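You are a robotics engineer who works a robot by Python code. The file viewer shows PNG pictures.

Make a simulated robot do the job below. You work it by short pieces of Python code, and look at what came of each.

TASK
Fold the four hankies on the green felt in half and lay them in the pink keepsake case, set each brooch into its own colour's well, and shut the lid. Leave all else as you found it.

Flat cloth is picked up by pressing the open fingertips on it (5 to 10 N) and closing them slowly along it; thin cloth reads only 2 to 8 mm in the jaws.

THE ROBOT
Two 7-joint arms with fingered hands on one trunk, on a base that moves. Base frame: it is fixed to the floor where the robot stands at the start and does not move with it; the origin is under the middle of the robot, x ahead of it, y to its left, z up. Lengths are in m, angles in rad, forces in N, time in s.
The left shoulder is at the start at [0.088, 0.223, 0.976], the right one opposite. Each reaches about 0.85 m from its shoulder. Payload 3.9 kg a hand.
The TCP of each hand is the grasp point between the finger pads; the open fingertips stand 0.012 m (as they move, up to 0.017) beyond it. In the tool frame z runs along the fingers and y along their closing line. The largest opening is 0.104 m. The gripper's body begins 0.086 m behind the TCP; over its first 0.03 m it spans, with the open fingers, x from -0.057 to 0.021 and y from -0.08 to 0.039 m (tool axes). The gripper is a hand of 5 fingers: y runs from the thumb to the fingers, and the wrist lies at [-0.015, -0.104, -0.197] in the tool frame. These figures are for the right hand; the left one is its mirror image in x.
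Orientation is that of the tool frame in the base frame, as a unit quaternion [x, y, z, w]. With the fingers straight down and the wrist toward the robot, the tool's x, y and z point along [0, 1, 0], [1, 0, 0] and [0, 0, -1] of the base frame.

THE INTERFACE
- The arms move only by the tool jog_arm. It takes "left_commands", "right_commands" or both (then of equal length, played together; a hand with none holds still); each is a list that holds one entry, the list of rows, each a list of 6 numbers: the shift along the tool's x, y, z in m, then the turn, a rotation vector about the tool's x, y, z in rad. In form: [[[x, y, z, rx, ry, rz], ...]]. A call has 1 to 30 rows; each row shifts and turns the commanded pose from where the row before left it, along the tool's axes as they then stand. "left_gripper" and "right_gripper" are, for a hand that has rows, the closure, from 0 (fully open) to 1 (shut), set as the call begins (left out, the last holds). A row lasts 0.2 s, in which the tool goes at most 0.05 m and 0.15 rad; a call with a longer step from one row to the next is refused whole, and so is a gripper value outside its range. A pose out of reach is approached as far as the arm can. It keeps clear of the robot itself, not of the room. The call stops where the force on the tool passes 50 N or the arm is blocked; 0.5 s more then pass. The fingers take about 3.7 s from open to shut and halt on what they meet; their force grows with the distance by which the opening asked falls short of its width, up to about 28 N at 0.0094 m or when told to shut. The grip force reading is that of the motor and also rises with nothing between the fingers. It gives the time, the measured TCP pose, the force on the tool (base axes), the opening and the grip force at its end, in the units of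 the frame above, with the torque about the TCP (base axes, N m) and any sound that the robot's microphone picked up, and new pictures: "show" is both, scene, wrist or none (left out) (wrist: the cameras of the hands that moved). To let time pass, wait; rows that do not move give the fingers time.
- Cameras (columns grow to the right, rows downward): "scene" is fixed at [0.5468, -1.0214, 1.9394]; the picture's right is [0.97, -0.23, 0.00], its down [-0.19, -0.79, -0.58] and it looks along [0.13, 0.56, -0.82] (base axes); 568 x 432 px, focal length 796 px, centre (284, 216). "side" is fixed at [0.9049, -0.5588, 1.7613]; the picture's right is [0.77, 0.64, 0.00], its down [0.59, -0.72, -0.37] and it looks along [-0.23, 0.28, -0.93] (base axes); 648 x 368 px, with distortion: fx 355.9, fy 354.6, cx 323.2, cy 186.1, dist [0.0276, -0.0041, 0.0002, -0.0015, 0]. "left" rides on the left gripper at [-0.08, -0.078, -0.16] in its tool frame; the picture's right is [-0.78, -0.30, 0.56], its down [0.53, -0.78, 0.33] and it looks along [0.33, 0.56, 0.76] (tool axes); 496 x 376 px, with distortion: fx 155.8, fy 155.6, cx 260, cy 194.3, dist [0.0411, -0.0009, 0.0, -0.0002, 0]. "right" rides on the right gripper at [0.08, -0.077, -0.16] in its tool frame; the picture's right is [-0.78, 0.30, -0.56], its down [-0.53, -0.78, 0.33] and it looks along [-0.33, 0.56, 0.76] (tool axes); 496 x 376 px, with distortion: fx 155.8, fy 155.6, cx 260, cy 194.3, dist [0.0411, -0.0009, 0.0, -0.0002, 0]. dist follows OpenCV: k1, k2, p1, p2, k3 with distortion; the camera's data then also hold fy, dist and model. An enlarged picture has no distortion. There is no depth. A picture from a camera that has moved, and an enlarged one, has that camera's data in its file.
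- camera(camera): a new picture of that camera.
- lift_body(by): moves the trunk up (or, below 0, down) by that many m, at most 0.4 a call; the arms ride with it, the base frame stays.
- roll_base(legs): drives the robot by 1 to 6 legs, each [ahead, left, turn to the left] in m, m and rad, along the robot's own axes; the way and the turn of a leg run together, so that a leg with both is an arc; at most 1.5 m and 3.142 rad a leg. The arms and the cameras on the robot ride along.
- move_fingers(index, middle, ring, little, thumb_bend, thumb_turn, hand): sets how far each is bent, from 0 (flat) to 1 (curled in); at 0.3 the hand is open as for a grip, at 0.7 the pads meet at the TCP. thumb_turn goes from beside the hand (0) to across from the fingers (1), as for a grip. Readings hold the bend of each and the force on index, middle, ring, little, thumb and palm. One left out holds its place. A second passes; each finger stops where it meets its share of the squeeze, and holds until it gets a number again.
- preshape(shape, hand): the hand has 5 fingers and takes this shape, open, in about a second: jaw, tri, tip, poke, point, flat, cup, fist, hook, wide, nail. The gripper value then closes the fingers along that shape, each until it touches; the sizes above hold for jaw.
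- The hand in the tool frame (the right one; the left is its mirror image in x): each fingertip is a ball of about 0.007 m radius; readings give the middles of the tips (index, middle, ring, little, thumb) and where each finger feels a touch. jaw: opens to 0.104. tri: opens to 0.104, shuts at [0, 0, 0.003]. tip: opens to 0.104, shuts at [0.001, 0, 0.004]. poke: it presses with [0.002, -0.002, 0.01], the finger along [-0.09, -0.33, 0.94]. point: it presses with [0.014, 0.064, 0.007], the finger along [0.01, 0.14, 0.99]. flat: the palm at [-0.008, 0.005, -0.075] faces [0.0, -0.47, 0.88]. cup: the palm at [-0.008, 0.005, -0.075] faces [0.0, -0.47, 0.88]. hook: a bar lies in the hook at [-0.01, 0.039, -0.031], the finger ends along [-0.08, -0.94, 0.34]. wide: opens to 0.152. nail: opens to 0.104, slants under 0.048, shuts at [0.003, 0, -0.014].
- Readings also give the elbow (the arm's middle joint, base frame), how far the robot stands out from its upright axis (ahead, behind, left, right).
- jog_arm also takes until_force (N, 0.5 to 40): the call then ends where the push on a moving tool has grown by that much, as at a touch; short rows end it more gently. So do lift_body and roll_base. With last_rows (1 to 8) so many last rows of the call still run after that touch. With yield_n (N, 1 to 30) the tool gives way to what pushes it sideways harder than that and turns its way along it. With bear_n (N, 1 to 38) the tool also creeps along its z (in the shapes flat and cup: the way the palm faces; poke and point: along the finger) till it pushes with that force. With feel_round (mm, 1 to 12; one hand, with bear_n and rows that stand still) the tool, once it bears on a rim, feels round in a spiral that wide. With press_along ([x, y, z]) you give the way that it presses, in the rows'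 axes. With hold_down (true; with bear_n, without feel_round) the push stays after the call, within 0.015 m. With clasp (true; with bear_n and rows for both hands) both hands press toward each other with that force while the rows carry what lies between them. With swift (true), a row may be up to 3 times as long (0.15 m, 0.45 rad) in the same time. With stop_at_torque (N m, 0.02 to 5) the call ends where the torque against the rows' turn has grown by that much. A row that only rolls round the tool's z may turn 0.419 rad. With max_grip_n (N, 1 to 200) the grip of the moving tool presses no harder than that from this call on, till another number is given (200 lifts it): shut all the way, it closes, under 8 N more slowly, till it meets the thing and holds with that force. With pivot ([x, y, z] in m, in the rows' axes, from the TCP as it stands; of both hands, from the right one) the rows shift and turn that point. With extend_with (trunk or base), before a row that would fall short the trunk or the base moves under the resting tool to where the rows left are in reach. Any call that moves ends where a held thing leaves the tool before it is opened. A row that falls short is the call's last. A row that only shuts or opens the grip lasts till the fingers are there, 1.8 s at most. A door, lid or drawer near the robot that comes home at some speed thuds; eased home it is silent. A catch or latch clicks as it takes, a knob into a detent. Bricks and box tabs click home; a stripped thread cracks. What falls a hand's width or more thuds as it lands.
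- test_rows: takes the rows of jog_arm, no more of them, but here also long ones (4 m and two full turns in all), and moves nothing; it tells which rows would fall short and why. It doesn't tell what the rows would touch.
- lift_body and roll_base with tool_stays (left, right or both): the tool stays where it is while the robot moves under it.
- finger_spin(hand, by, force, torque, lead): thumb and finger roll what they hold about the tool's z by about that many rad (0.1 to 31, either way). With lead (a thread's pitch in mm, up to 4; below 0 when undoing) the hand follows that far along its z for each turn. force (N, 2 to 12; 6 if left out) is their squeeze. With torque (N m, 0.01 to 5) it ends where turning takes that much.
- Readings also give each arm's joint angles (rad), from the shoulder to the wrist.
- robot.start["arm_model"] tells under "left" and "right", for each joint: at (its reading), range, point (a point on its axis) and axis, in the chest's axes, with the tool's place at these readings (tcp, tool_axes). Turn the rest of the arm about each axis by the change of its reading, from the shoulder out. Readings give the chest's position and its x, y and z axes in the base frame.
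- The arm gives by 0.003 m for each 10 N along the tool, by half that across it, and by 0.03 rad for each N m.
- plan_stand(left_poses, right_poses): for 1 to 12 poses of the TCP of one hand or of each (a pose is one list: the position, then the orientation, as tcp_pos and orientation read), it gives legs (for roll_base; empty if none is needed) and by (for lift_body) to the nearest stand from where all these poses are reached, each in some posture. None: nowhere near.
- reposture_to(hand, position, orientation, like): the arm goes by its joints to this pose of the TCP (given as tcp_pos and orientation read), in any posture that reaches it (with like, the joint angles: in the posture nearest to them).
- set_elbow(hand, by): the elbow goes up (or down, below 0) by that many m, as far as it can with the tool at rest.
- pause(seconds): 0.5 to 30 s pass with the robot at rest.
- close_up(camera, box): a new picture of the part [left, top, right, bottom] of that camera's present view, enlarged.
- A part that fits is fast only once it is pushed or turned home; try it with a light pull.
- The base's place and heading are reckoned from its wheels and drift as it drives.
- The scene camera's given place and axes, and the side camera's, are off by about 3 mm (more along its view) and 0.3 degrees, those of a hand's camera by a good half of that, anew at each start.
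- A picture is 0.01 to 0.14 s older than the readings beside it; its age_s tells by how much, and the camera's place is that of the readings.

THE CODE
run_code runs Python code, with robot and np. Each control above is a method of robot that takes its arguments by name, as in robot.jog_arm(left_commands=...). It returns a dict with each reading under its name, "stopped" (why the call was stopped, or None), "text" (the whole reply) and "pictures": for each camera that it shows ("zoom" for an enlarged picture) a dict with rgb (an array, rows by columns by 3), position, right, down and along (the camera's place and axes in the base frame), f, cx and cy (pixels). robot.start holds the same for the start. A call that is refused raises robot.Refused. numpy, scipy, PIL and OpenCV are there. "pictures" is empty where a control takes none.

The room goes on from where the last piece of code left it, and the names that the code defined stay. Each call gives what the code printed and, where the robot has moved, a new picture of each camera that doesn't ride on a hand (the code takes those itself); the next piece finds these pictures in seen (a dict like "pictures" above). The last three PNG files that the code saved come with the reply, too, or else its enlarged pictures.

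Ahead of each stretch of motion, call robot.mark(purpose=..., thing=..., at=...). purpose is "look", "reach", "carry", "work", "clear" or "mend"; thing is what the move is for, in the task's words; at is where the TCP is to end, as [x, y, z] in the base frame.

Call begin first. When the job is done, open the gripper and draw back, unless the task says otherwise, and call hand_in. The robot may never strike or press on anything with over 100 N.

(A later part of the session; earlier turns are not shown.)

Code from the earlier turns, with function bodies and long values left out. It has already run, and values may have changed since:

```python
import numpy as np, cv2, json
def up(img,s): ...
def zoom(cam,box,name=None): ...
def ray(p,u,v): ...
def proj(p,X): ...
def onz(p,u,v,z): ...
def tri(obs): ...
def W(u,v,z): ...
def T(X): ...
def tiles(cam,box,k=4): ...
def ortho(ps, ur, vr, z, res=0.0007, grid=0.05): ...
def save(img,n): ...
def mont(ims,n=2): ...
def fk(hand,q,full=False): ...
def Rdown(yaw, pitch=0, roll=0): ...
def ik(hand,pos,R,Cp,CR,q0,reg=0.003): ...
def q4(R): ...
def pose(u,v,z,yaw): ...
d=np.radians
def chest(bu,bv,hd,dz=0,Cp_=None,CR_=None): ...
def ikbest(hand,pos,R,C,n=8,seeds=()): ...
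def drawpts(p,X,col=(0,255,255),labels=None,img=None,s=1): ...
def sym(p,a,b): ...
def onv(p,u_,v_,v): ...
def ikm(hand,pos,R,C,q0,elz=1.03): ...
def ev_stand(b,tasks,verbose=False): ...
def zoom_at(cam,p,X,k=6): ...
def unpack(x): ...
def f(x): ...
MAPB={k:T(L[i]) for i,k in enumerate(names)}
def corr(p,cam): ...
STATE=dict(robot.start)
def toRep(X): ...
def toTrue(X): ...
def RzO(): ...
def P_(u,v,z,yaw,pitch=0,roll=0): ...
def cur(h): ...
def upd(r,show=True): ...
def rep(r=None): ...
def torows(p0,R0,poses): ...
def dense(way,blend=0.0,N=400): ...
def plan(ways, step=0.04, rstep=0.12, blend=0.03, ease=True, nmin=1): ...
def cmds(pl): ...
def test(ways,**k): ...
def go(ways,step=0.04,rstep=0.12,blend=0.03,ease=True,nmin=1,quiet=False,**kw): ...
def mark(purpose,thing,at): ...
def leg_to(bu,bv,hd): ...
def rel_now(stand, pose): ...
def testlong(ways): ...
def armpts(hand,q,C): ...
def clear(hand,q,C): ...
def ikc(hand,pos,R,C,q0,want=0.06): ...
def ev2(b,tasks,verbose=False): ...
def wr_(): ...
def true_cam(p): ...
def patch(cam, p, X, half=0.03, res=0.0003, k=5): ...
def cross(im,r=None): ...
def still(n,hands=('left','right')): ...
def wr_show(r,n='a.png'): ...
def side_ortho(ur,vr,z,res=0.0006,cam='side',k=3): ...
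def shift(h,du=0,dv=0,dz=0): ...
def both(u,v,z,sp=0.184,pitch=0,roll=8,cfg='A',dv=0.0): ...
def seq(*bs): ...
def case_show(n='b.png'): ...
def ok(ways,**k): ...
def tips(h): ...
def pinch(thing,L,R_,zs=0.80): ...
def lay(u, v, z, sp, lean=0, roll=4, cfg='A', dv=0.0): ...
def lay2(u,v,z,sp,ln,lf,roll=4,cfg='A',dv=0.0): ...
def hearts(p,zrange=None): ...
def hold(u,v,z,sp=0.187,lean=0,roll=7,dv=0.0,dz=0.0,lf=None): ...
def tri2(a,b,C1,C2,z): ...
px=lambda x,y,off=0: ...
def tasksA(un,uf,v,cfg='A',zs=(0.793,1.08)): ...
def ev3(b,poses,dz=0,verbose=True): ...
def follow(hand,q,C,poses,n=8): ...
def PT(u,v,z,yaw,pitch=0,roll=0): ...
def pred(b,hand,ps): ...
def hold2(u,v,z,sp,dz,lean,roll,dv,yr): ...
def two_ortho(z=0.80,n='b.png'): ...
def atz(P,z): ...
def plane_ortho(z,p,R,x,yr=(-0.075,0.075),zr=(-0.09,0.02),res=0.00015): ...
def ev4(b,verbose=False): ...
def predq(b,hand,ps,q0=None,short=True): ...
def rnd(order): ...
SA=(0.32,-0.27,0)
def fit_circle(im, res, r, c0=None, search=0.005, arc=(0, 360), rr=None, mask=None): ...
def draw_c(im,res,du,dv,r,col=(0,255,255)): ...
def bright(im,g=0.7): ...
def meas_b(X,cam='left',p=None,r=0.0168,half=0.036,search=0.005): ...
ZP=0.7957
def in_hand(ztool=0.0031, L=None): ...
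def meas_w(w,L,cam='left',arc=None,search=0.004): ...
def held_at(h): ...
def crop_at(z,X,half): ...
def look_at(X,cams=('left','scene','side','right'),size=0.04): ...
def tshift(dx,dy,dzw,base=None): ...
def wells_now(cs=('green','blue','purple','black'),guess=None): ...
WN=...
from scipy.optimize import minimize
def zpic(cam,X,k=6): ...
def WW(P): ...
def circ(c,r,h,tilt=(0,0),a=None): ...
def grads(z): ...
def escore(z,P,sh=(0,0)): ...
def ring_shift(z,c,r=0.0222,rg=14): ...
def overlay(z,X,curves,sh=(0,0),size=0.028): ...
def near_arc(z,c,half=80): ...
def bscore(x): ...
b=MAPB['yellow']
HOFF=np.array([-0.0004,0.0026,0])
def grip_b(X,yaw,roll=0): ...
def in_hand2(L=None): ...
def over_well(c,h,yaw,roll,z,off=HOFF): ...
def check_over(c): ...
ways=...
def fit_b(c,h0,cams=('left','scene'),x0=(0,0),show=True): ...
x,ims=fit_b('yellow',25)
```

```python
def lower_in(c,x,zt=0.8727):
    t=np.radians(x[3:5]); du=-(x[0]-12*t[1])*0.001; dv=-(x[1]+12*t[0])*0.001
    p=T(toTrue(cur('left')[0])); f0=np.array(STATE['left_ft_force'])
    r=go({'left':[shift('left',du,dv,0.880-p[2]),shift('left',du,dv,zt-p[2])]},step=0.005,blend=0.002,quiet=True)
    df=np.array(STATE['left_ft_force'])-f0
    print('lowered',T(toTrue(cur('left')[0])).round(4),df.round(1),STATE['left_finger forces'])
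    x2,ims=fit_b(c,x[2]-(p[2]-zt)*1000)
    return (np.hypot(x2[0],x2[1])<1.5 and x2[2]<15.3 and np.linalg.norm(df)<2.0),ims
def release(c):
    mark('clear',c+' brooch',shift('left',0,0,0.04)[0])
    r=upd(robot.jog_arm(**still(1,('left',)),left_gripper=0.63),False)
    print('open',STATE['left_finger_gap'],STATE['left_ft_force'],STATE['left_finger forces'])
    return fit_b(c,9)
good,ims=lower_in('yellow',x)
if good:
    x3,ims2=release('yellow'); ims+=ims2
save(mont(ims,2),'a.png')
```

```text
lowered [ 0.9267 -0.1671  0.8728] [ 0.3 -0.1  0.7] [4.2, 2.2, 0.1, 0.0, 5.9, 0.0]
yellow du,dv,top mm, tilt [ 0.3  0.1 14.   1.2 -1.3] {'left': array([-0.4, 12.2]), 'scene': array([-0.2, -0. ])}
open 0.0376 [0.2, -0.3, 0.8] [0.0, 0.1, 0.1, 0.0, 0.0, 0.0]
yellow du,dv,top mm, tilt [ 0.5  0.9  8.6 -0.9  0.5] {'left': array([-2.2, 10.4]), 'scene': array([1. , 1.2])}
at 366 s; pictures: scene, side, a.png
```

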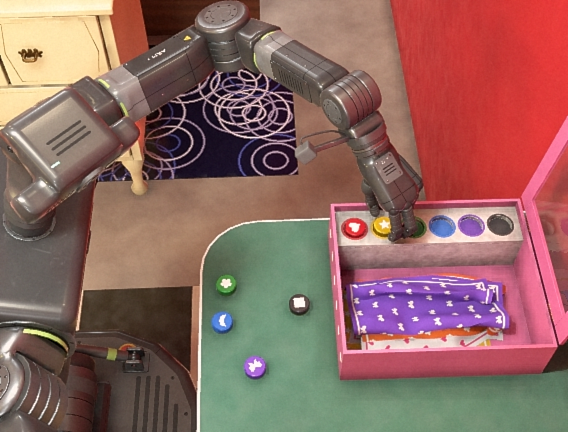

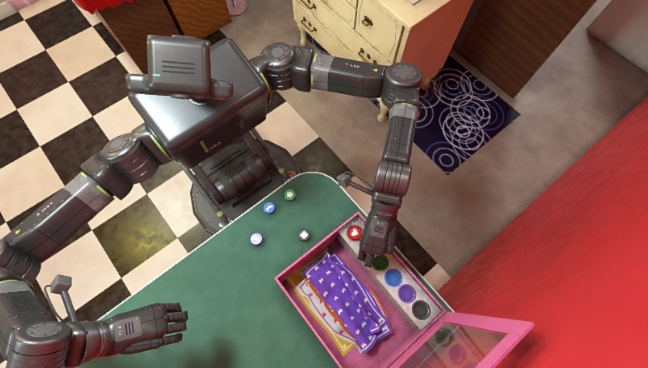

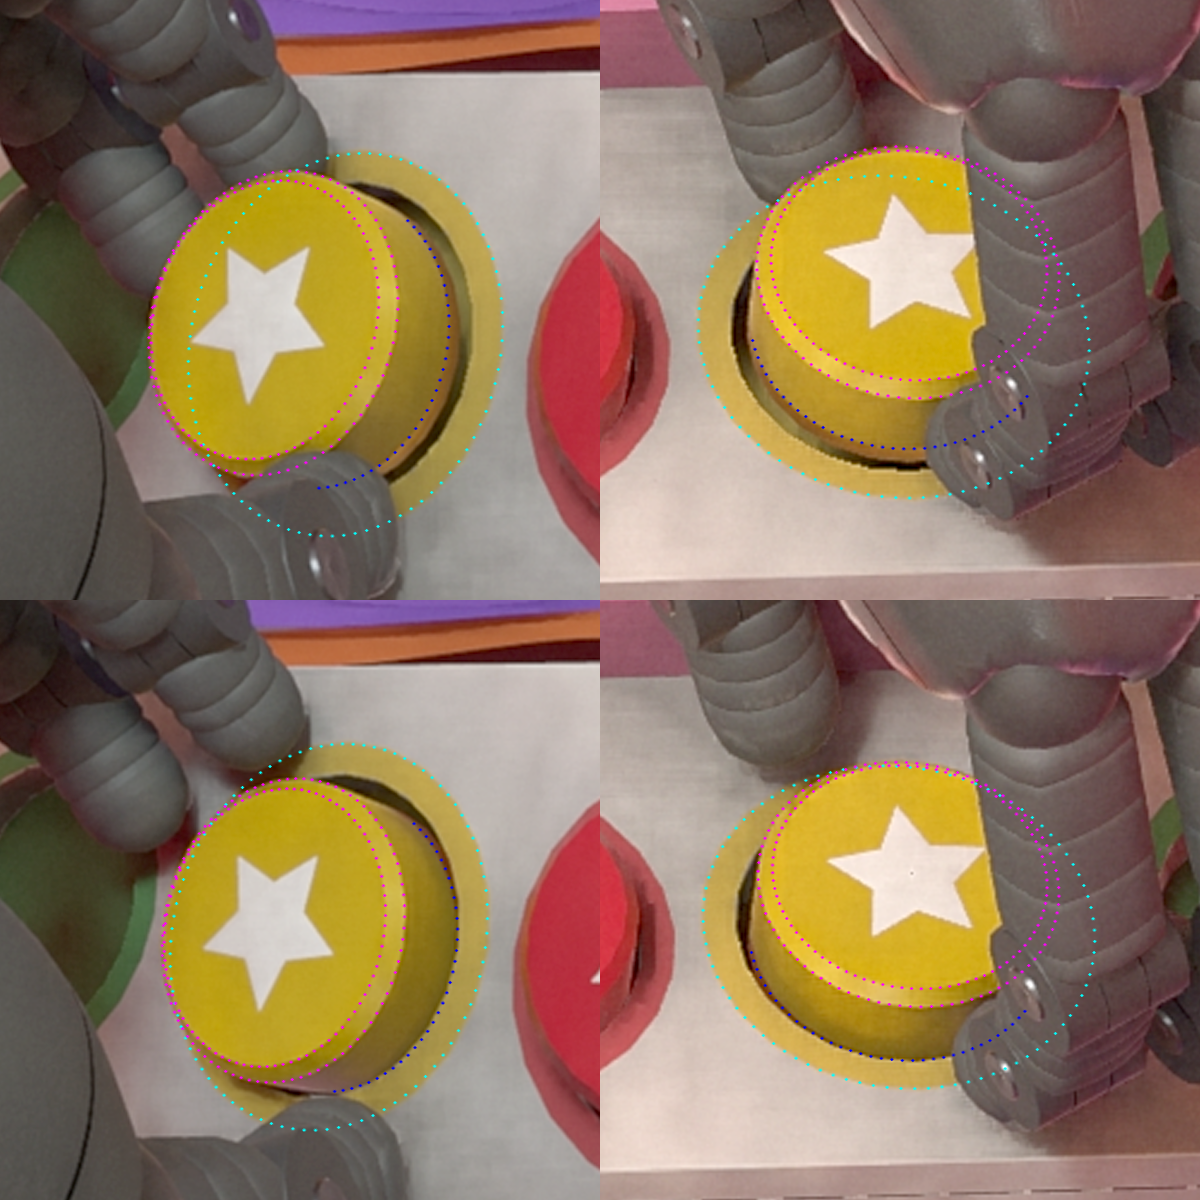

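```python
def upd_wells(cs):
    o=wells_now(cs); ks=list(o); A=np.array([WN[k][:2] for k in ks]); B=np.array([o[k][:2] for k in ks])
    ca,cb=A.mean(0),B.mean(0); th=np.arctan2(*(B[-1]-B[0])[::-1])-np.arctan2(*(A[-1]-A[0])[::-1]); R=np.array([[np.cos(th),-np.sin(th)],[np.sin(th),np.cos(th)]])
    for k in WN: WN[k][:2]=R@(WN[k][:2]-ca)+cb
    print('case moved mm',((cb-ca)*1000).round(1),'deg',round(np.degrees(th),2))
def to_brooch(c,yaw,roll=0,via=None):
    b=MAPB[c]; p=T(toTrue(cur('left')[0]))
    via=via or (min(b[0]+0.06,0.79),b[1]+0.25*(p[1]-b[1]))
    ways={'left':[shift('left',0.001,-0.0015,0.912-p[2]),P_(via[0],via[1],0.912,(3*yaw-56)/4,-1,roll),P_(b[0],b[1],0.865,yaw,-1,roll),P_(b[0],b[1],0.84,yaw,-1,roll)]}
    if not ok(ways,blend=0.015): return None
    mark('reach',c+' brooch',P_(b[0],b[1],ZP,yaw)[0])
    go(ways,blend=0.015)
    X,im=meas_b(b-[0,0,0.0006]); print(c,X.round(4)); return X,im
X,im=to_brooch('green',-85)
upd_wells(('green','blue','purple','black'))
save(im,'a.png')
```

```text
t 367.9 stopped: None
   left joints allow a turn about the tool's z of: [3.491, -0.349]
   left [ 0.663  -0.2305  0.8403] yaw -85.0 z [ 0.001 -0.024 -1.   ] F [ 0.3 -0.   0.2] gap 0.0378 grip 0.0 ff [0.1, 0.0, 0.1, 0.0, 0.0, 0.0]
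       q [ 1.83  0.83 -1.3   2.38  1.68 -1.09  0.1 ] el [0.65 0.18 0.98]
   right [ 0.7803 -0.6205  0.9685] yaw 69.8 z [ 0.002  0.002 -1.   ] F [ 0.  -0.1  0. ] gap 0.0354 grip 0.1 ff [0.1, 0.0, 0.0, 0.1, 0.1, 0.0]
       q [ 2.24  1.3  -1.44  1.65  2.19 -1.59 -0.7 ] el [ 0.5  -0.81  1.02]
green [ 0.6642 -0.23    0.7932]
case moved mm [ 0.3 -0.4] deg 0.0
at 368 s; pictures: scene, side, a.png
```

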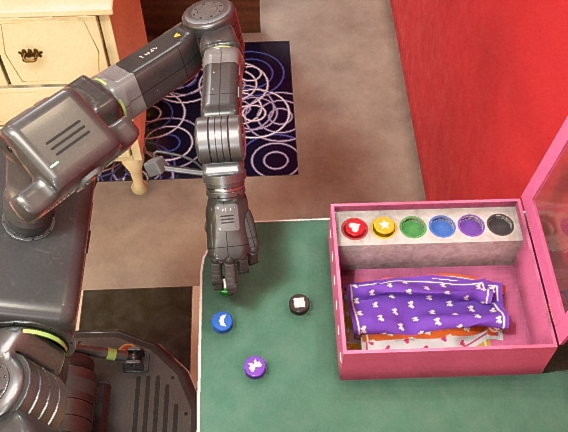

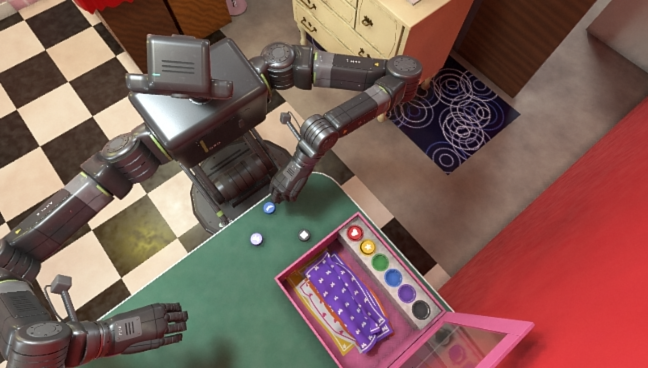

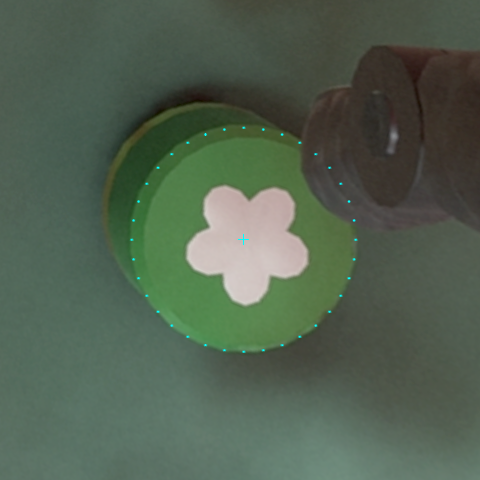

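```python
ZP=0.7962
def grip_b(X,yaw,roll=0):
    a=d(yaw); y=np.array([np.cos(a),np.sin(a)]); x=np.array([-y[1],y[0]]); X=np.array(X[:2])-0.0025*y+0.0012*x
    r=go({'left':[P_(X[0],X[1],0.82,yaw,-1,roll),P_(X[0],X[1],ZP,yaw,-1,roll)]},step=0.013,blend=0.004,quiet=True,left_gripper=0.52)
    print('down',T(toTrue(cur('left')[0])).round(4),STATE['left_ft_force'],STATE['left_finger forces'])
    r=upd(robot.jog_arm(**still(1,('left',)),left_gripper=1.0,max_grip_n=6),False)
    print('grip',STATE['left_finger_gap'],STATE['left_finger forces'],STATE['left_touch'])
    return 0.025<STATE['left_finger_gap']<0.033 and min(STATE['left_finger forces'][i] for i in (0,1,4))>1
def carry_b(c,yaw0,yaw=-56,roll=0):
    X,h,im0=in_hand2(); print(X.round(4),h.round(4)); h=h+[-0.0009,-0.0007,0]
    p=T(toTrue(cur('left')[0])); off=HOFF+[0.0012,0,0]; w=WN[c]
    f=(0.765-p[0])/(w[0]-p[0])
    ways={'left':[P_(p[0],p[1],0.85,yaw0,-1,roll),P_(0.765,p[1]+f*(w[1]-p[1]),0.915,yaw0+f*(yaw-yaw0),-1,roll),over_well(c,h,yaw,roll,0.915,off),over_well(c,h,yaw,roll,0.886,off)]}
    if not ok(ways,step=0.035,blend=0.02): return None
    mark('carry',c+' brooch',over_well(c,h,yaw,roll,0.873,off)[0])
    go(ways,step=0.035,blend=0.02)
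    x,ims=fit_b(c,26); return x,[cv2.resize(im0,(600,600))]+ims
if grip_b(X,-85):
    x,ims=carry_b('green',-85); save(np.hstack(ims),'a.png')
```

```text
down [ 0.6655 -0.2276  0.7963] [0.4, -0.4, 0.0] [0.0, 0.0, 0.0, 0.1, 0.0, 0.0]
grip 0.0238 [3.6, 1.4, 0.0, 0.1, 5.1, 0.1] [[-0.0082, 0.0152, 0.0055], [0.0055, 0.0133, 0.0035], None, None, [-0.0013, -0.0186, 0.0045]]
at 371 s; pictures: scene, side
```

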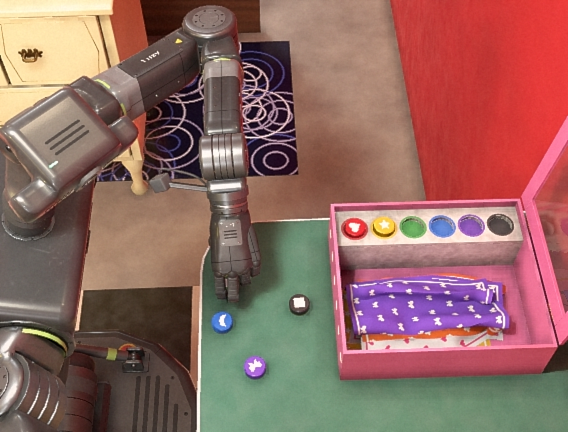

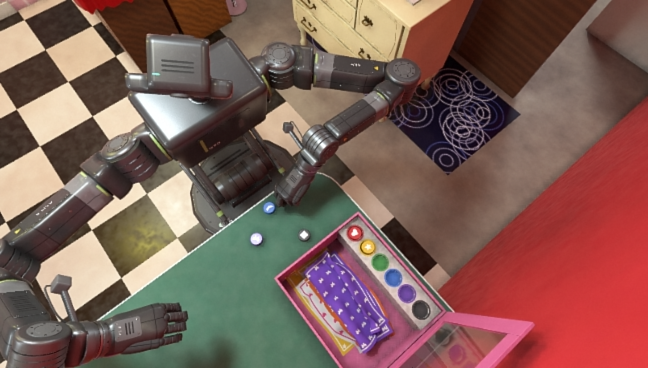

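```python
X,h,im0=in_hand2(); print(X.round(4),h.round(4),STATE['left_fingertips'])
save(np.hstack([cv2.resize(im0,(600,600))]+look_at(X,('left','right'),0.035)),'a.png')
```

```text
[ 0.6629 -0.2276  0.7953] [-0.0023 -0.      0.0015] [[-0.0088, 0.0203, 0.0049], [0.008, 0.0189, 0.0045], [0.0248, -0.0078, -0.0604], [0.0362, -0.0081, -0.0669], [-0.0002, -0.0241, 0.003]]
at 371 s; pictures: a.png
```

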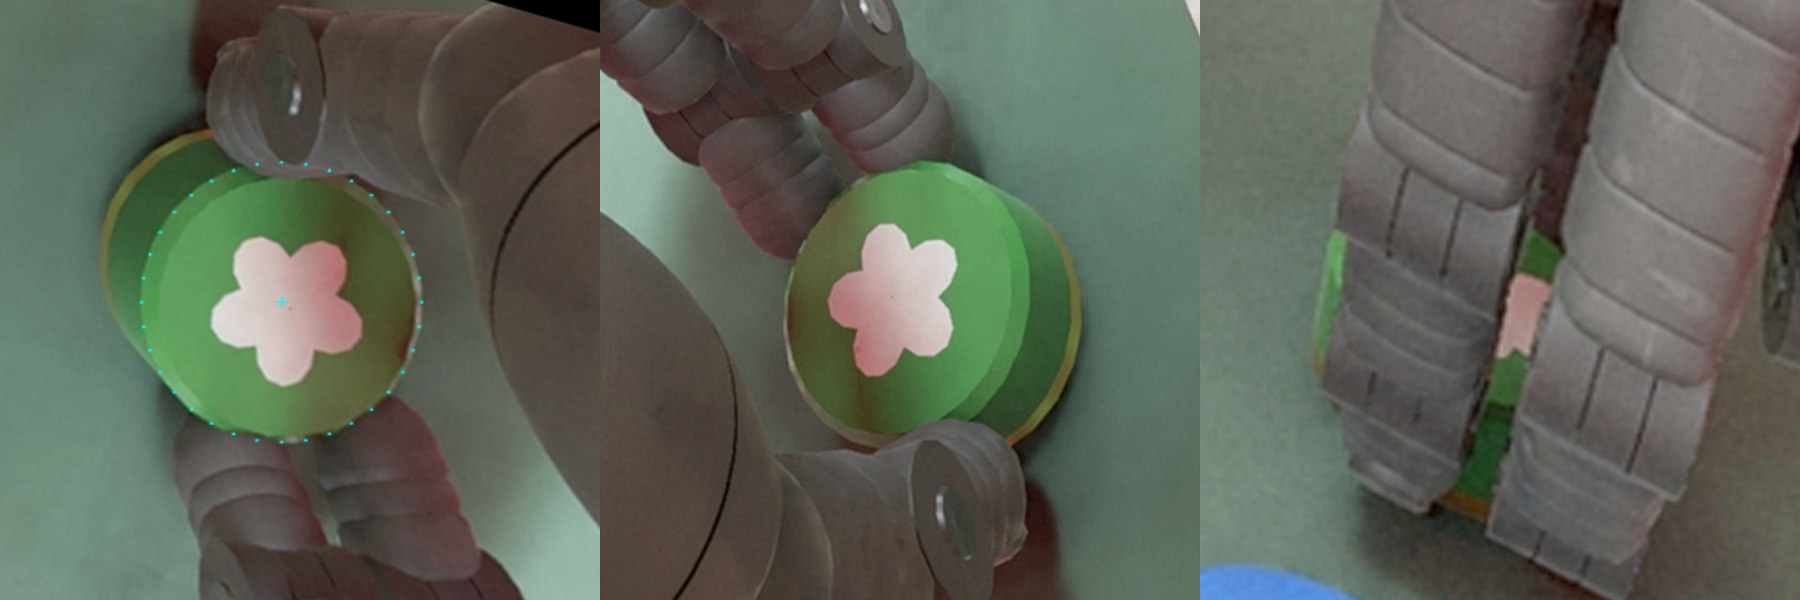

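```python
x,ims=carry_b('green',-85)
if np.hypot(x[0],x[1])<5 and np.hypot(x[3],x[4])<4 and 22<x[2]<29:
    good,i2=lower_in('green',x); ims=ims[1:]+i2
    if good:
        x3,i3=release('green'); ims+=i3
save(mont([cv2.resize(i,(450,450)) for i in ims],4),'a.png')
```

```text
[ 0.6629 -0.2276  0.7953] [-0.0023 -0.      0.0015]
t 374.2 stopped: None
   left joints allow a turn about the tool's z of: [0.873, -2.793]
   left [ 0.9784 -0.1716  0.8849] yaw -56.2 z [ 0.005 -0.013 -1.   ] F [ 0.3 -0.4  0.1] gap 0.0254 grip 5.8 ff [4.5, 1.4, 0.0, 0.0, 6.1, 0.0]
       q [ 1.92  0.56 -1.34  1.28  1.72 -1.21 -0.26] el [0.7  0.11 1.  ]
   right [ 0.7801 -0.6203  0.9687] yaw 69.8 z [ 0.002  0.002 -1.   ] F [ 0.2 -0.2 -0.5] gap 0.0354 grip 0.1 ff [0.0, 0.0, 0.0, 0.1, 0.0, 0.0]
       q [ 2.25  1.3  -1.44  1.66  2.19 -1.59 -0.7 ] el [ 0.5  -0.81  1.02]
green du,dv,top mm, tilt [ 3.2 -1.8 24.4 -0.7 -0.4] {'left': array([-0.4, 13.8]), 'scene': array([-0.8,  0.2])}
lowered [ 0.9747 -0.1698  0.8732] [-0.1 -0.1  0.1] [4.7, 1.7, 0.0, 0.1, 6.4, 0.0]
green du,dv,top mm, tilt [-0.5 -0.1 12.6 -0.1 -0.8] {'left': array([-0.6, 14. ]), 'scene': array([-0.8,  0.2])}
open 0.0374 [0.1, -0.4, 0.4] [0.0, 0.0, 0.0, 0.0, 0.0, 0.0]
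green du,dv,top mm, tilt [-1.6 -0.5  8.3 -0.2  0.2] {'left': array([-1. , 13.4]), 'scene': array([-0.8, -0.2])}
at 377 s; pictures: scene, side, a.png
```

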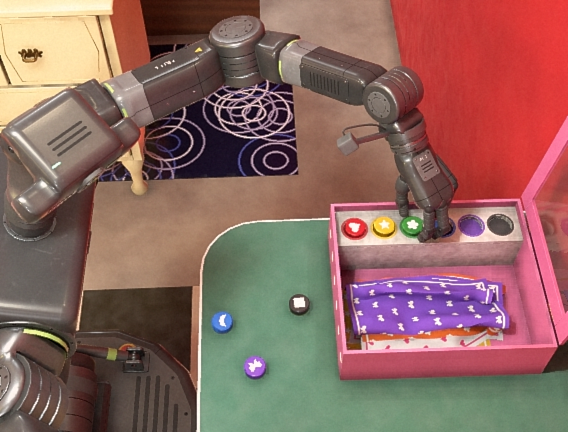

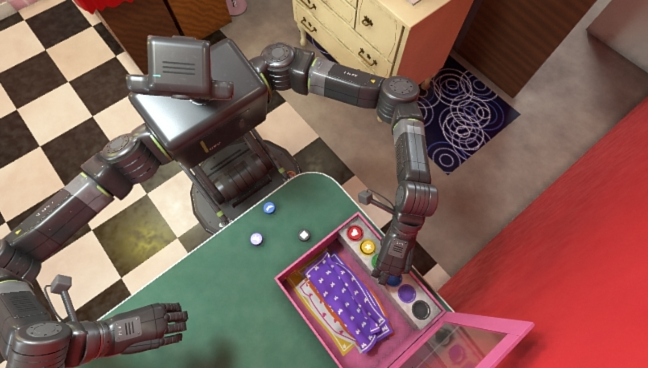

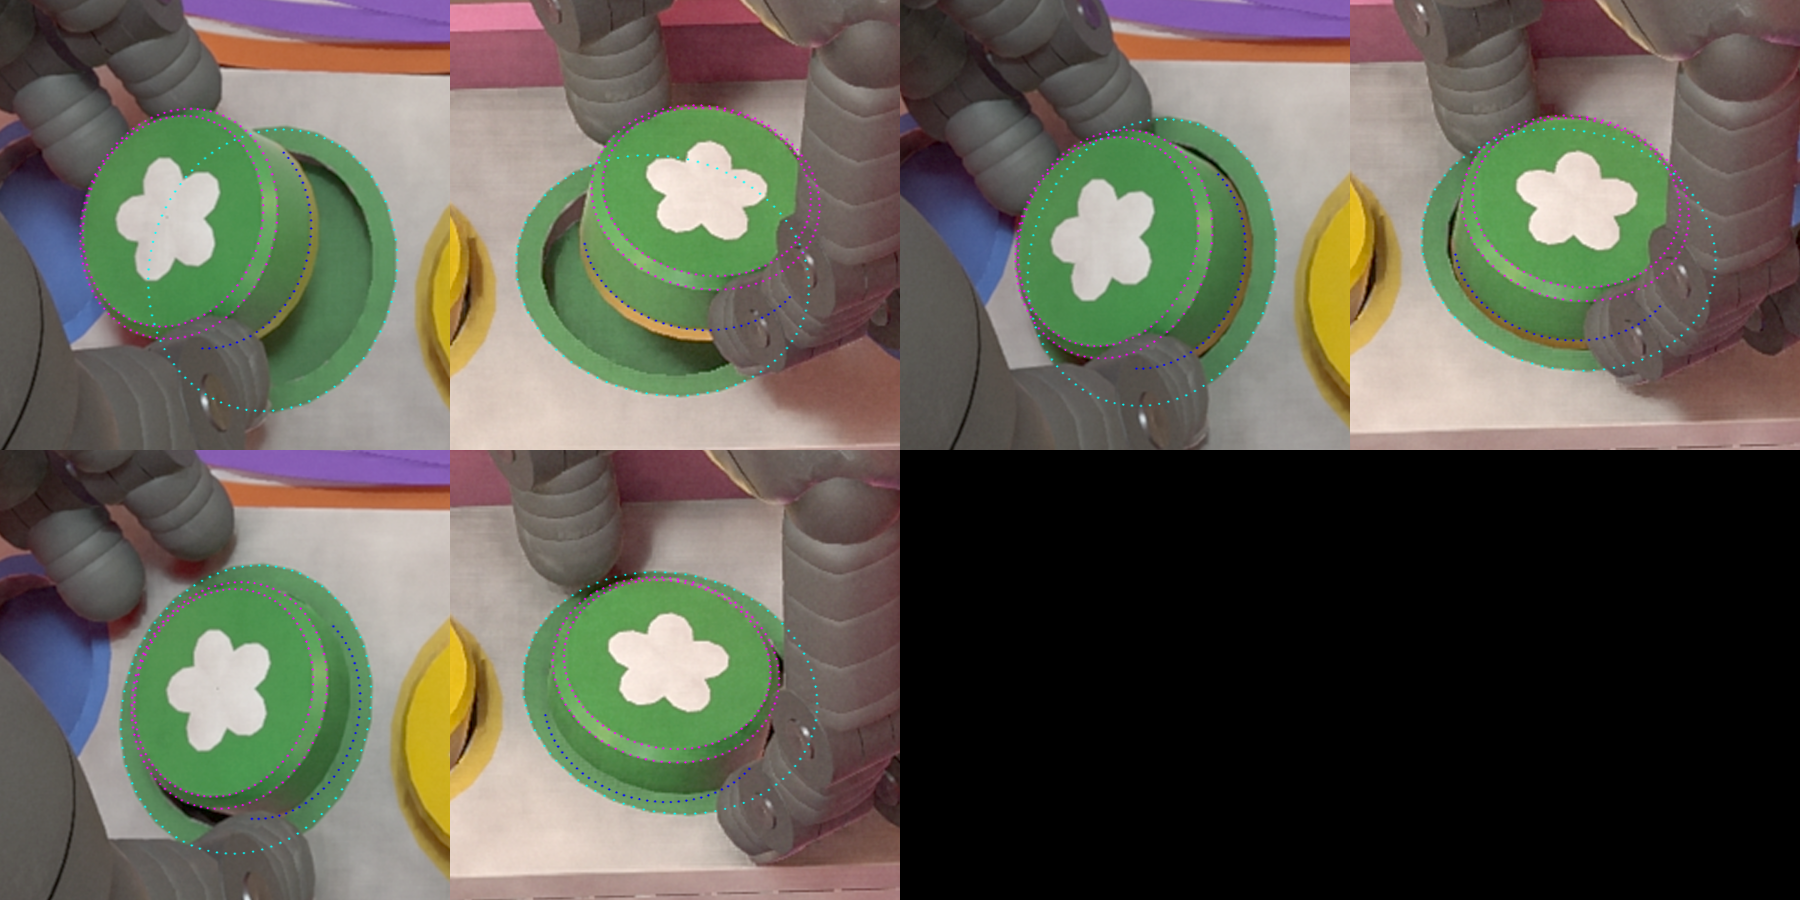

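```python
ZP=0.7958
X,im=to_brooch('blue',-82)
upd_wells(('blue','purple','black'))
ims=[im]
if np.linalg.norm(X[:2]-MAPB['blue'][:2])<0.003:
    g=grip_b(X,-82); X2,h,im0=in_hand2(); print(g,h.round(4)); ims.append(im0)
save(np.hstack(ims),'a.png')
```

```text
t 380.0 stopped: None
   left joints allow a turn about the tool's z of: [3.491, -2.967]
   left [ 0.6575 -0.2998  0.8395] yaw -82.0 z [ 0.007 -0.015 -1.   ] F [ 0.1 -0.2  0.5] gap 0.0374 grip 0.0 ff [0.0, 0.0, 0.0, 0.1, 0.0, 0.0]
       q [ 1.9   0.56 -1.39  2.33  1.49 -1.08  0.4 ] el [0.7  0.11 1.  ]
   right [ 0.7802 -0.6205  0.9686] yaw 69.8 z [ 0.002  0.002 -1.   ] F [ 0.1 -0.1 -0.2] gap 0.0354 grip 0.0 ff [0.1, 0.0, 0.0, 0.1, 0.0, 0.0]
       q [ 2.24  1.3  -1.44  1.66  2.19 -1.59 -0.7 ] el [ 0.5  -0.81  1.02]
blue [ 0.6582 -0.2994  0.7932]
case moved mm [0. 0.] deg 0.0
down [ 0.6593 -0.2968  0.796 ] [0.3, -0.6, 0.7] [0.0, 0.0, 0.0, 0.0, 0.0, 0.1]
grip 0.0264 [4.4, 2.5, 0.1, 0.1, 6.7, 0.0] [[-0.007, 0.0132, 0.004], [0.0059, 0.0114, 0.003], None, None, [-0.0003, -0.0187, 0.0036]]
True [-0.0014 -0.0005  0.0015]
at 383 s; pictures: scene, side, a.png
```

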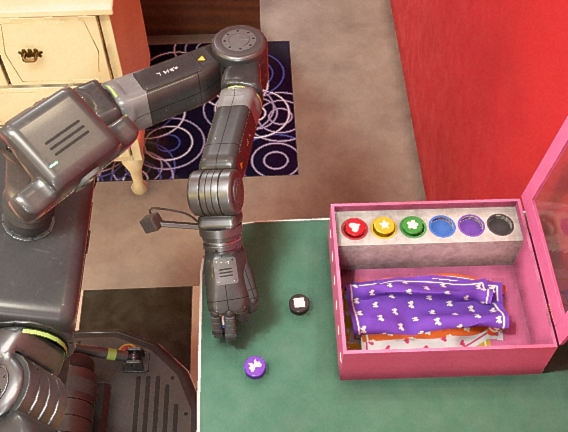

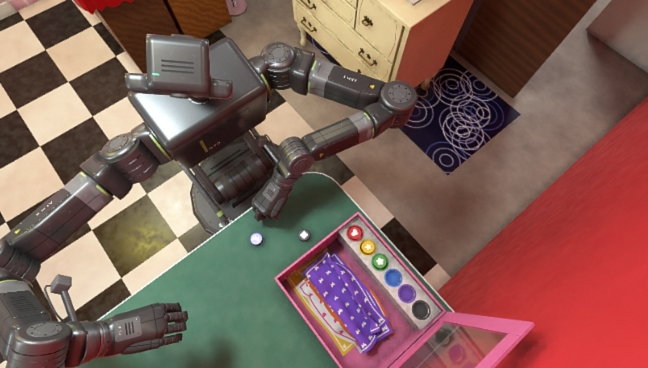

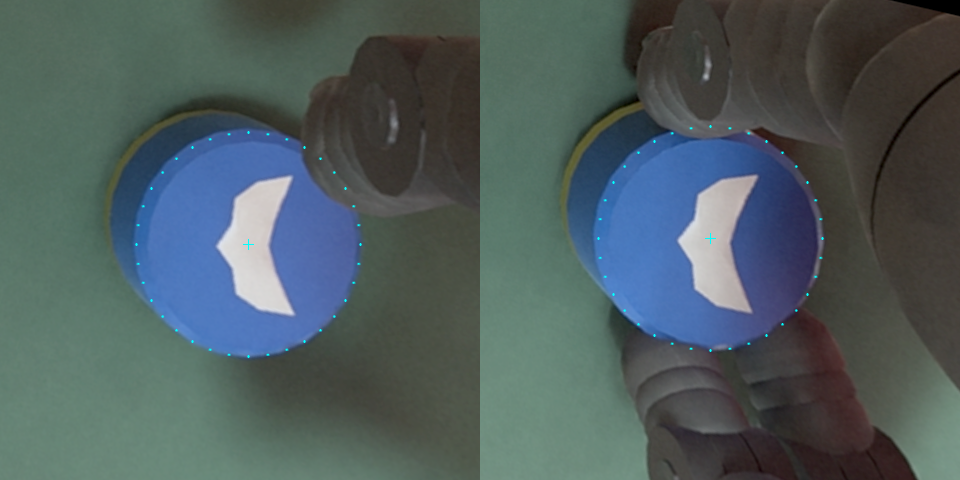

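```python
def carry_b(c,yaw0,yaw=-56,roll=0,off=(0.0012,0.005)):
    p=T(toTrue(cur('left')[0])); w=WN[c]; u,v=w[0]+off[0],w[1]+off[1]
    f=(0.765-p[0])/(w[0]-p[0])
    ways={'left':[P_(p[0],p[1],0.85,yaw0,-1,roll),P_(0.765,p[1]+f*(w[1]-p[1]),0.915,yaw0+f*(yaw-yaw0),-1,roll),P_(u,v,0.915,yaw,-1,roll),P_(u,v,0.8865,yaw,-1,roll)]}
    if not ok(ways,step=0.035,blend=0.02): return None
    mark('carry',c+' brooch',P_(u,v,0.873,yaw)[0])
    go(ways,step=0.035,blend=0.02)
    return fit_b(c,26)
def set_b(c,*a,**k):
    x,ims=carry_b(c,*a,**k)
    if np.hypot(x[0],x[1])<5 and np.hypot(x[3],x[4])<4 and 22<x[2]<29:
        good,i2=lower_in(c,x); ims=ims+i2
        if good:
            x3,i3=release(c); ims+=i3
    save(mont([cv2.resize(i,(450,450)) for i in ims],4),'a.png')
set_b('blue',-82)
```

```text
t 386.9 stopped: None
   left joints allow a turn about the tool's z of: [0.524, -2.269]
   left [ 1.0229 -0.1708  0.8875] yaw -56.0 z [ 0.014 -0.014 -1.   ] F [ 0.4 -0.3  0.7] gap 0.0238 grip 6.1 ff [4.0, 2.1, 0.0, 0.0, 6.3, 0.0]
       q [ 1.91  0.43 -1.31  1.    1.72 -1.23 -0.42] el [0.71 0.07 1.  ]
   right [ 0.78   -0.6207  0.9687] yaw 69.8 z [ 0.002  0.002 -1.   ] F [ 0.1  0.  -0.2] gap 0.0354 grip 0.0 ff [0.0, 0.1, 0.0, 0.0, 0.0, 0.0]
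       q [ 2.24  1.31 -1.44  1.66  2.19 -1.59 -0.7 ] el [ 0.5  -0.81  1.02]
blue du,dv,top mm, tilt [-0.3  0.7 27.  -0.  -1.5] {'left': array([-0. , 15.4]), 'scene': array([-0.4,  0.2])}
lowered [ 1.022  -0.1714  0.8733] [-0.1  0.  -0.4] [4.0, 2.1, 0.0, 0.1, 6.3, 0.0]
blue du,dv,top mm, tilt [-1.2 -0.1 12.9 -0.2 -1.8] {'left': array([-0.2, 16. ]), 'scene': array([-0.4, -0. ])}
open 0.0373 [0.3, -0.5, 0.3] [0.0, 0.0, 0.0, 0.0, 0.0, 0.0]
blue du,dv,top mm, tilt [-0.   0.8  8.4 -0.5 -0.7] {'left': array([-1.2, 14.8]), 'scene': array([-0.4, -0. ])}
at 390 s; pictures: scene, side, a.png
```

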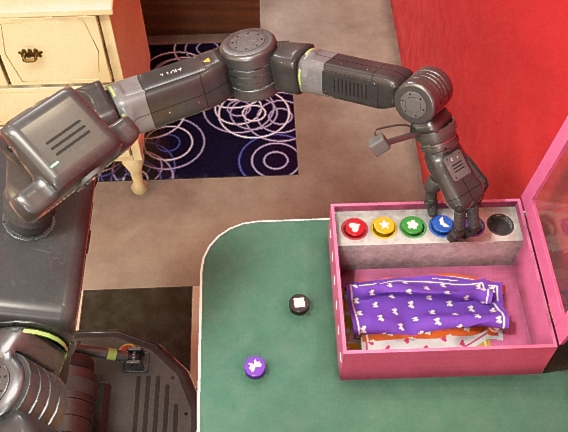

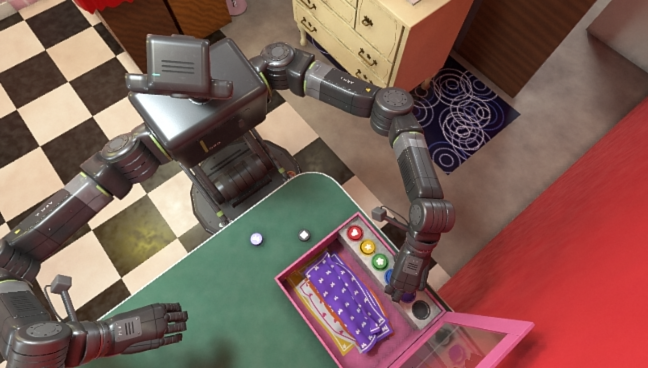

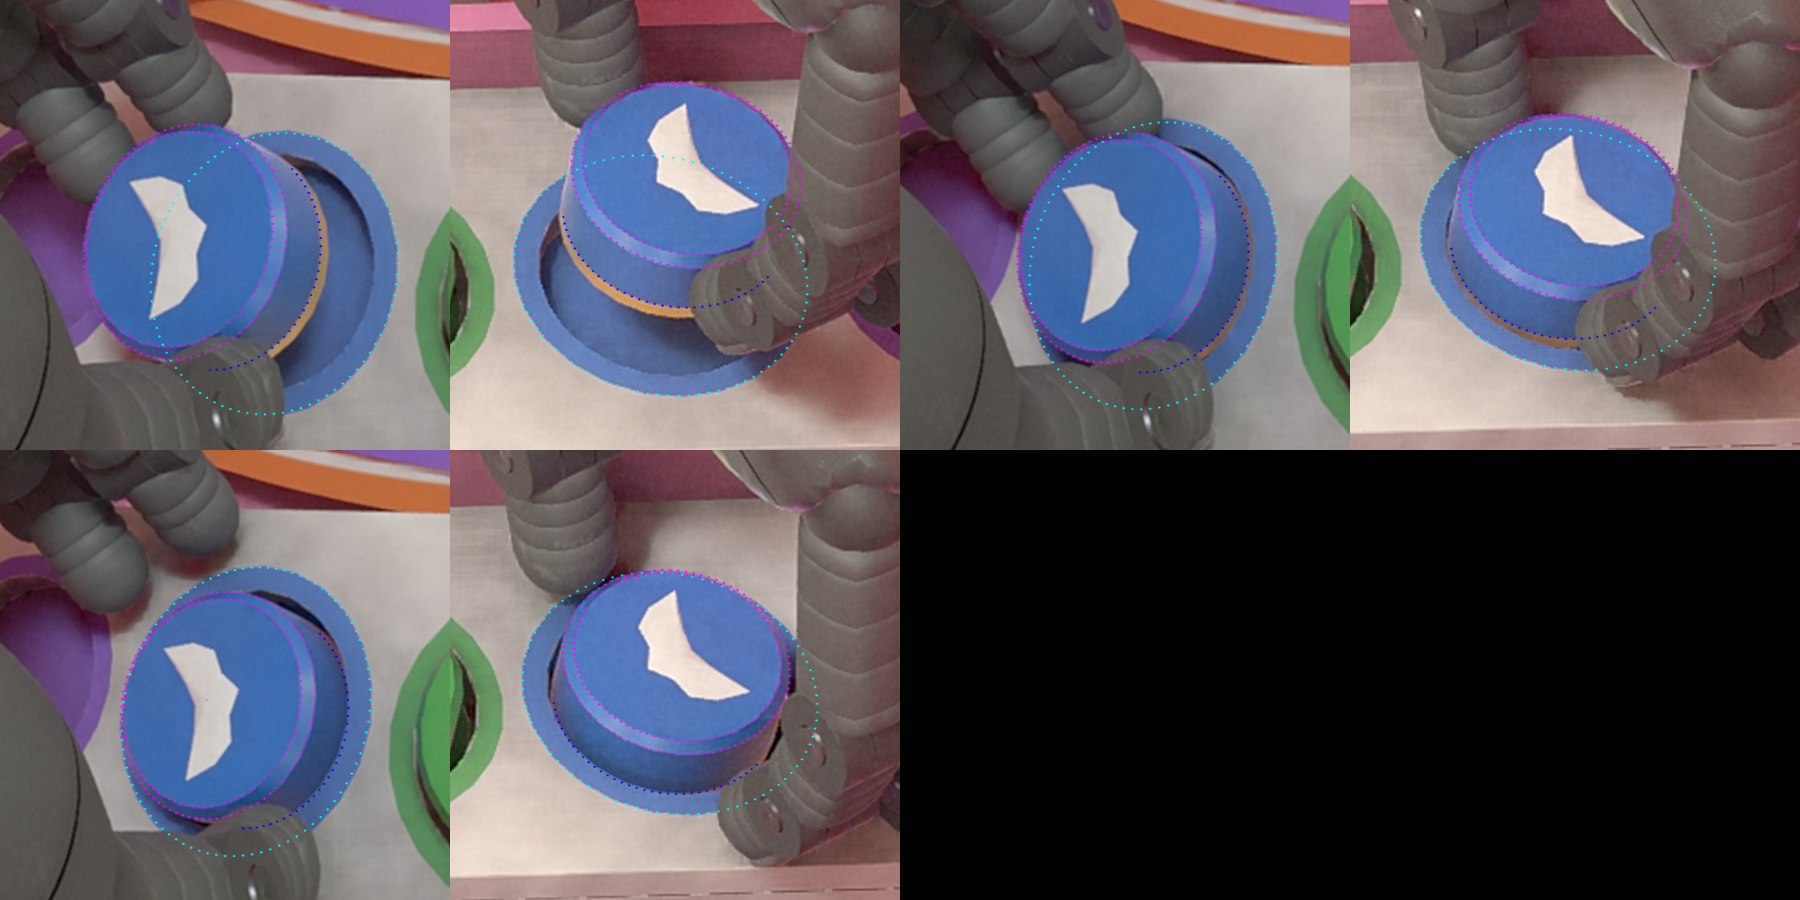

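```python
w=WN['purple']
for yw in (-56,-48,-44):
    predq(SA,'left',[(w[0]+.001,w[1]+.005,0.912,yw,-1),(w[0]+.001,w[1]+.005,0.873,yw,-1)])
X,im=to_brooch('purple',-80)
upd_wells(('purple','black'))
ims=[im]
if np.linalg.norm(X[:2]-MAPB['purple'][:2])<0.004:
    g=grip_b(X,-80); X2,h,im0=in_hand2(); print(g,h.round(4)); ims.append(im0)
save(np.hstack(ims),'a.png')
```

```text
[  1.071  -0.171   0.912 -56.     -1.   ] [ 2.03  0.04 -1.29  0.17  1.81 -1.35 -0.84] e 0.002 m 0.14 tab 0.176 el [ 0.73 -0.05  1.04]
[  1.071  -0.171   0.873 -56.     -1.   ] [ 1.95  0.13 -1.31  0.37  1.8  -1.28 -0.77] e 0.0 m 0.34 tab 0.138 el [ 0.73 -0.02  1.01]
[  1.071  -0.171   0.912 -48.     -1.   ] [ 2.01  0.18 -1.34  0.49  1.75 -1.25 -0.53] e 0.0 m 0.46 tab 0.169 el [ 0.72 -0.01  1.03]
[  1.071  -0.171   0.873 -48.     -1.   ] [ 1.94  0.23 -1.35  0.6   1.73 -1.19 -0.5 ] e 0.0 m 0.56 tab 0.138 el [0.73 0.01 1.01]
[  1.071  -0.171   0.912 -44.     -1.   ] [ 2.01  0.21 -1.36  0.58  1.71 -1.22 -0.41] e 0.0 m 0.54 tab 0.169 el [0.72 0.   1.03]
[  1.071  -0.171   0.873 -44.     -1.   ] [ 1.94  0.26 -1.38  0.67  1.69 -1.15 -0.38] e 0.0 m 0.64 tab 0.138 el [0.72 0.02 1.01]
t 392.7 stopped: None
   left joints allow a turn about the tool's z of: [2.793, -2.618]
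   left [ 0.7075 -0.3795  0.8394] yaw -79.8 z [ 0.001 -0.016 -1.   ] F [ 0.3 -0.7  0.5] gap 0.0373 grip 0.1 ff [0.1, 0.1, 0.0, 0.1, 0.0, 0.1]
       q [ 1.93  0.31 -1.45  2.02  1.47 -1.04  0.38] el [0.73 0.03 1.  ]
   right [ 0.7802 -0.6204  0.9686] yaw 69.8 z [ 0.002  0.002 -1.   ] F [ 0.1 -0.1 -0.1] gap 0.0354 grip 0.0 ff [0.1, 0.0, 0.0, 0.0, 0.0, 0.0]
       q [ 2.25  1.3  -1.44  1.66  2.19 -1.59 -0.7 ] el [ 0.5  -0.81  1.02]
purple [ 0.7097 -0.3794  0.7932]
case moved mm [0. 0.] deg 0.0
down [ 0.71   -0.3763  0.7959] [0.3, -0.5, 0.6] [0.1, 0.0, 0.1, 0.1, 0.0, 0.0]
grip 0.0251 [3.9, 1.2, 0.1, 0.0, 5.2, 0.0] [[-0.0083, 0.0137, 0.0051], [0.0057, 0.0134, 0.0023], None, None, [0.0, -0.0185, 0.0031]]
True [-0.0013 -0.0001  0.0015]
at 396 s; pictures: scene, side, a.png
```

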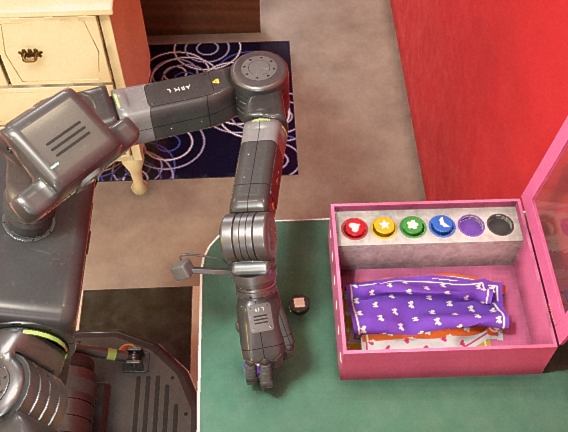

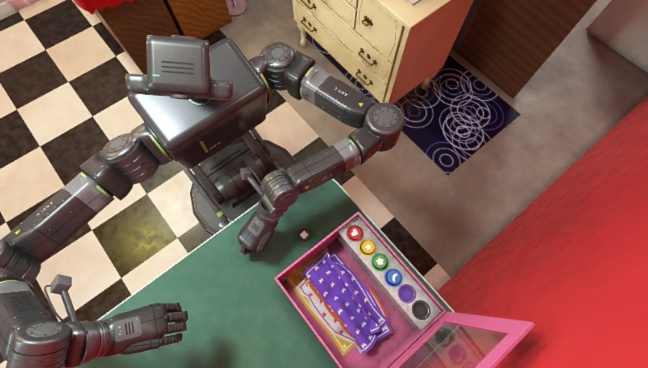

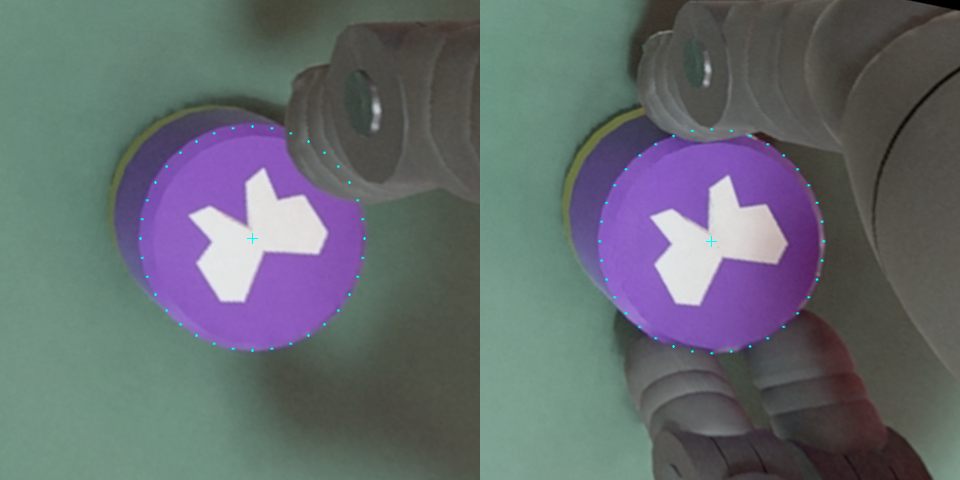

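```python
set_b('purple',-80,yaw=-47,off=(0.0012,0.0045))
```

```text
t 400.3 stopped: None
   left joints allow a turn about the tool's z of: [0.175, -1.745]
   left [ 1.0705 -0.1706  0.8877] yaw -47.0 z [ 0.018 -0.013 -1.   ] F [ 0.3 -0.4  0.1] gap 0.025 grip 6.3 ff [4.9, 1.3, 0.0, 0.0, 6.3, 0.1]
       q [ 1.96  0.29 -1.37  0.72  1.72 -1.18 -0.41] el [0.73 0.03 1.02]
   right [ 0.7803 -0.6207  0.9684] yaw 69.8 z [ 0.002  0.002 -1.   ] F [ 0.2 -0.1 -0.4] gap 0.0354 grip 0.0 ff [0.0, 0.0, 0.0, 0.0, 0.1, 0.1]
       q [ 2.25  1.3  -1.44  1.66  2.19 -1.59 -0.7 ] el [ 0.5  -0.81  1.02]
purple du,dv,top mm, tilt [-0.1 -0.7 26.7  1.5 -1.6] {'left': array([-2.6, 16.4]), 'scene': array([-0.4,  0.2])}
lowered [ 1.0702 -0.1695  0.8728] [-0.1 -0.3  1.2] [4.8, 1.3, 0.0, 0.0, 7.3, 0.1]
purple du,dv,top mm, tilt [-0.7  0.4 12.   1.4 -1.5] {'left': array([-3. , 16.6]), 'scene': array([-0.4,  0.6])}
open 0.0406 [0.3, -1.3, 1.9] [0.0, 0.1, 0.1, 0.0, 1.2, 0.1]
purple du,dv,top mm, tilt [-0.1  0.4  7.9 -0.9 -1.4] {'left': array([ 1.6, 17.4]), 'scene': array([-6.8,  0.6])}
at 403 s; pictures: scene, side, a.png
```

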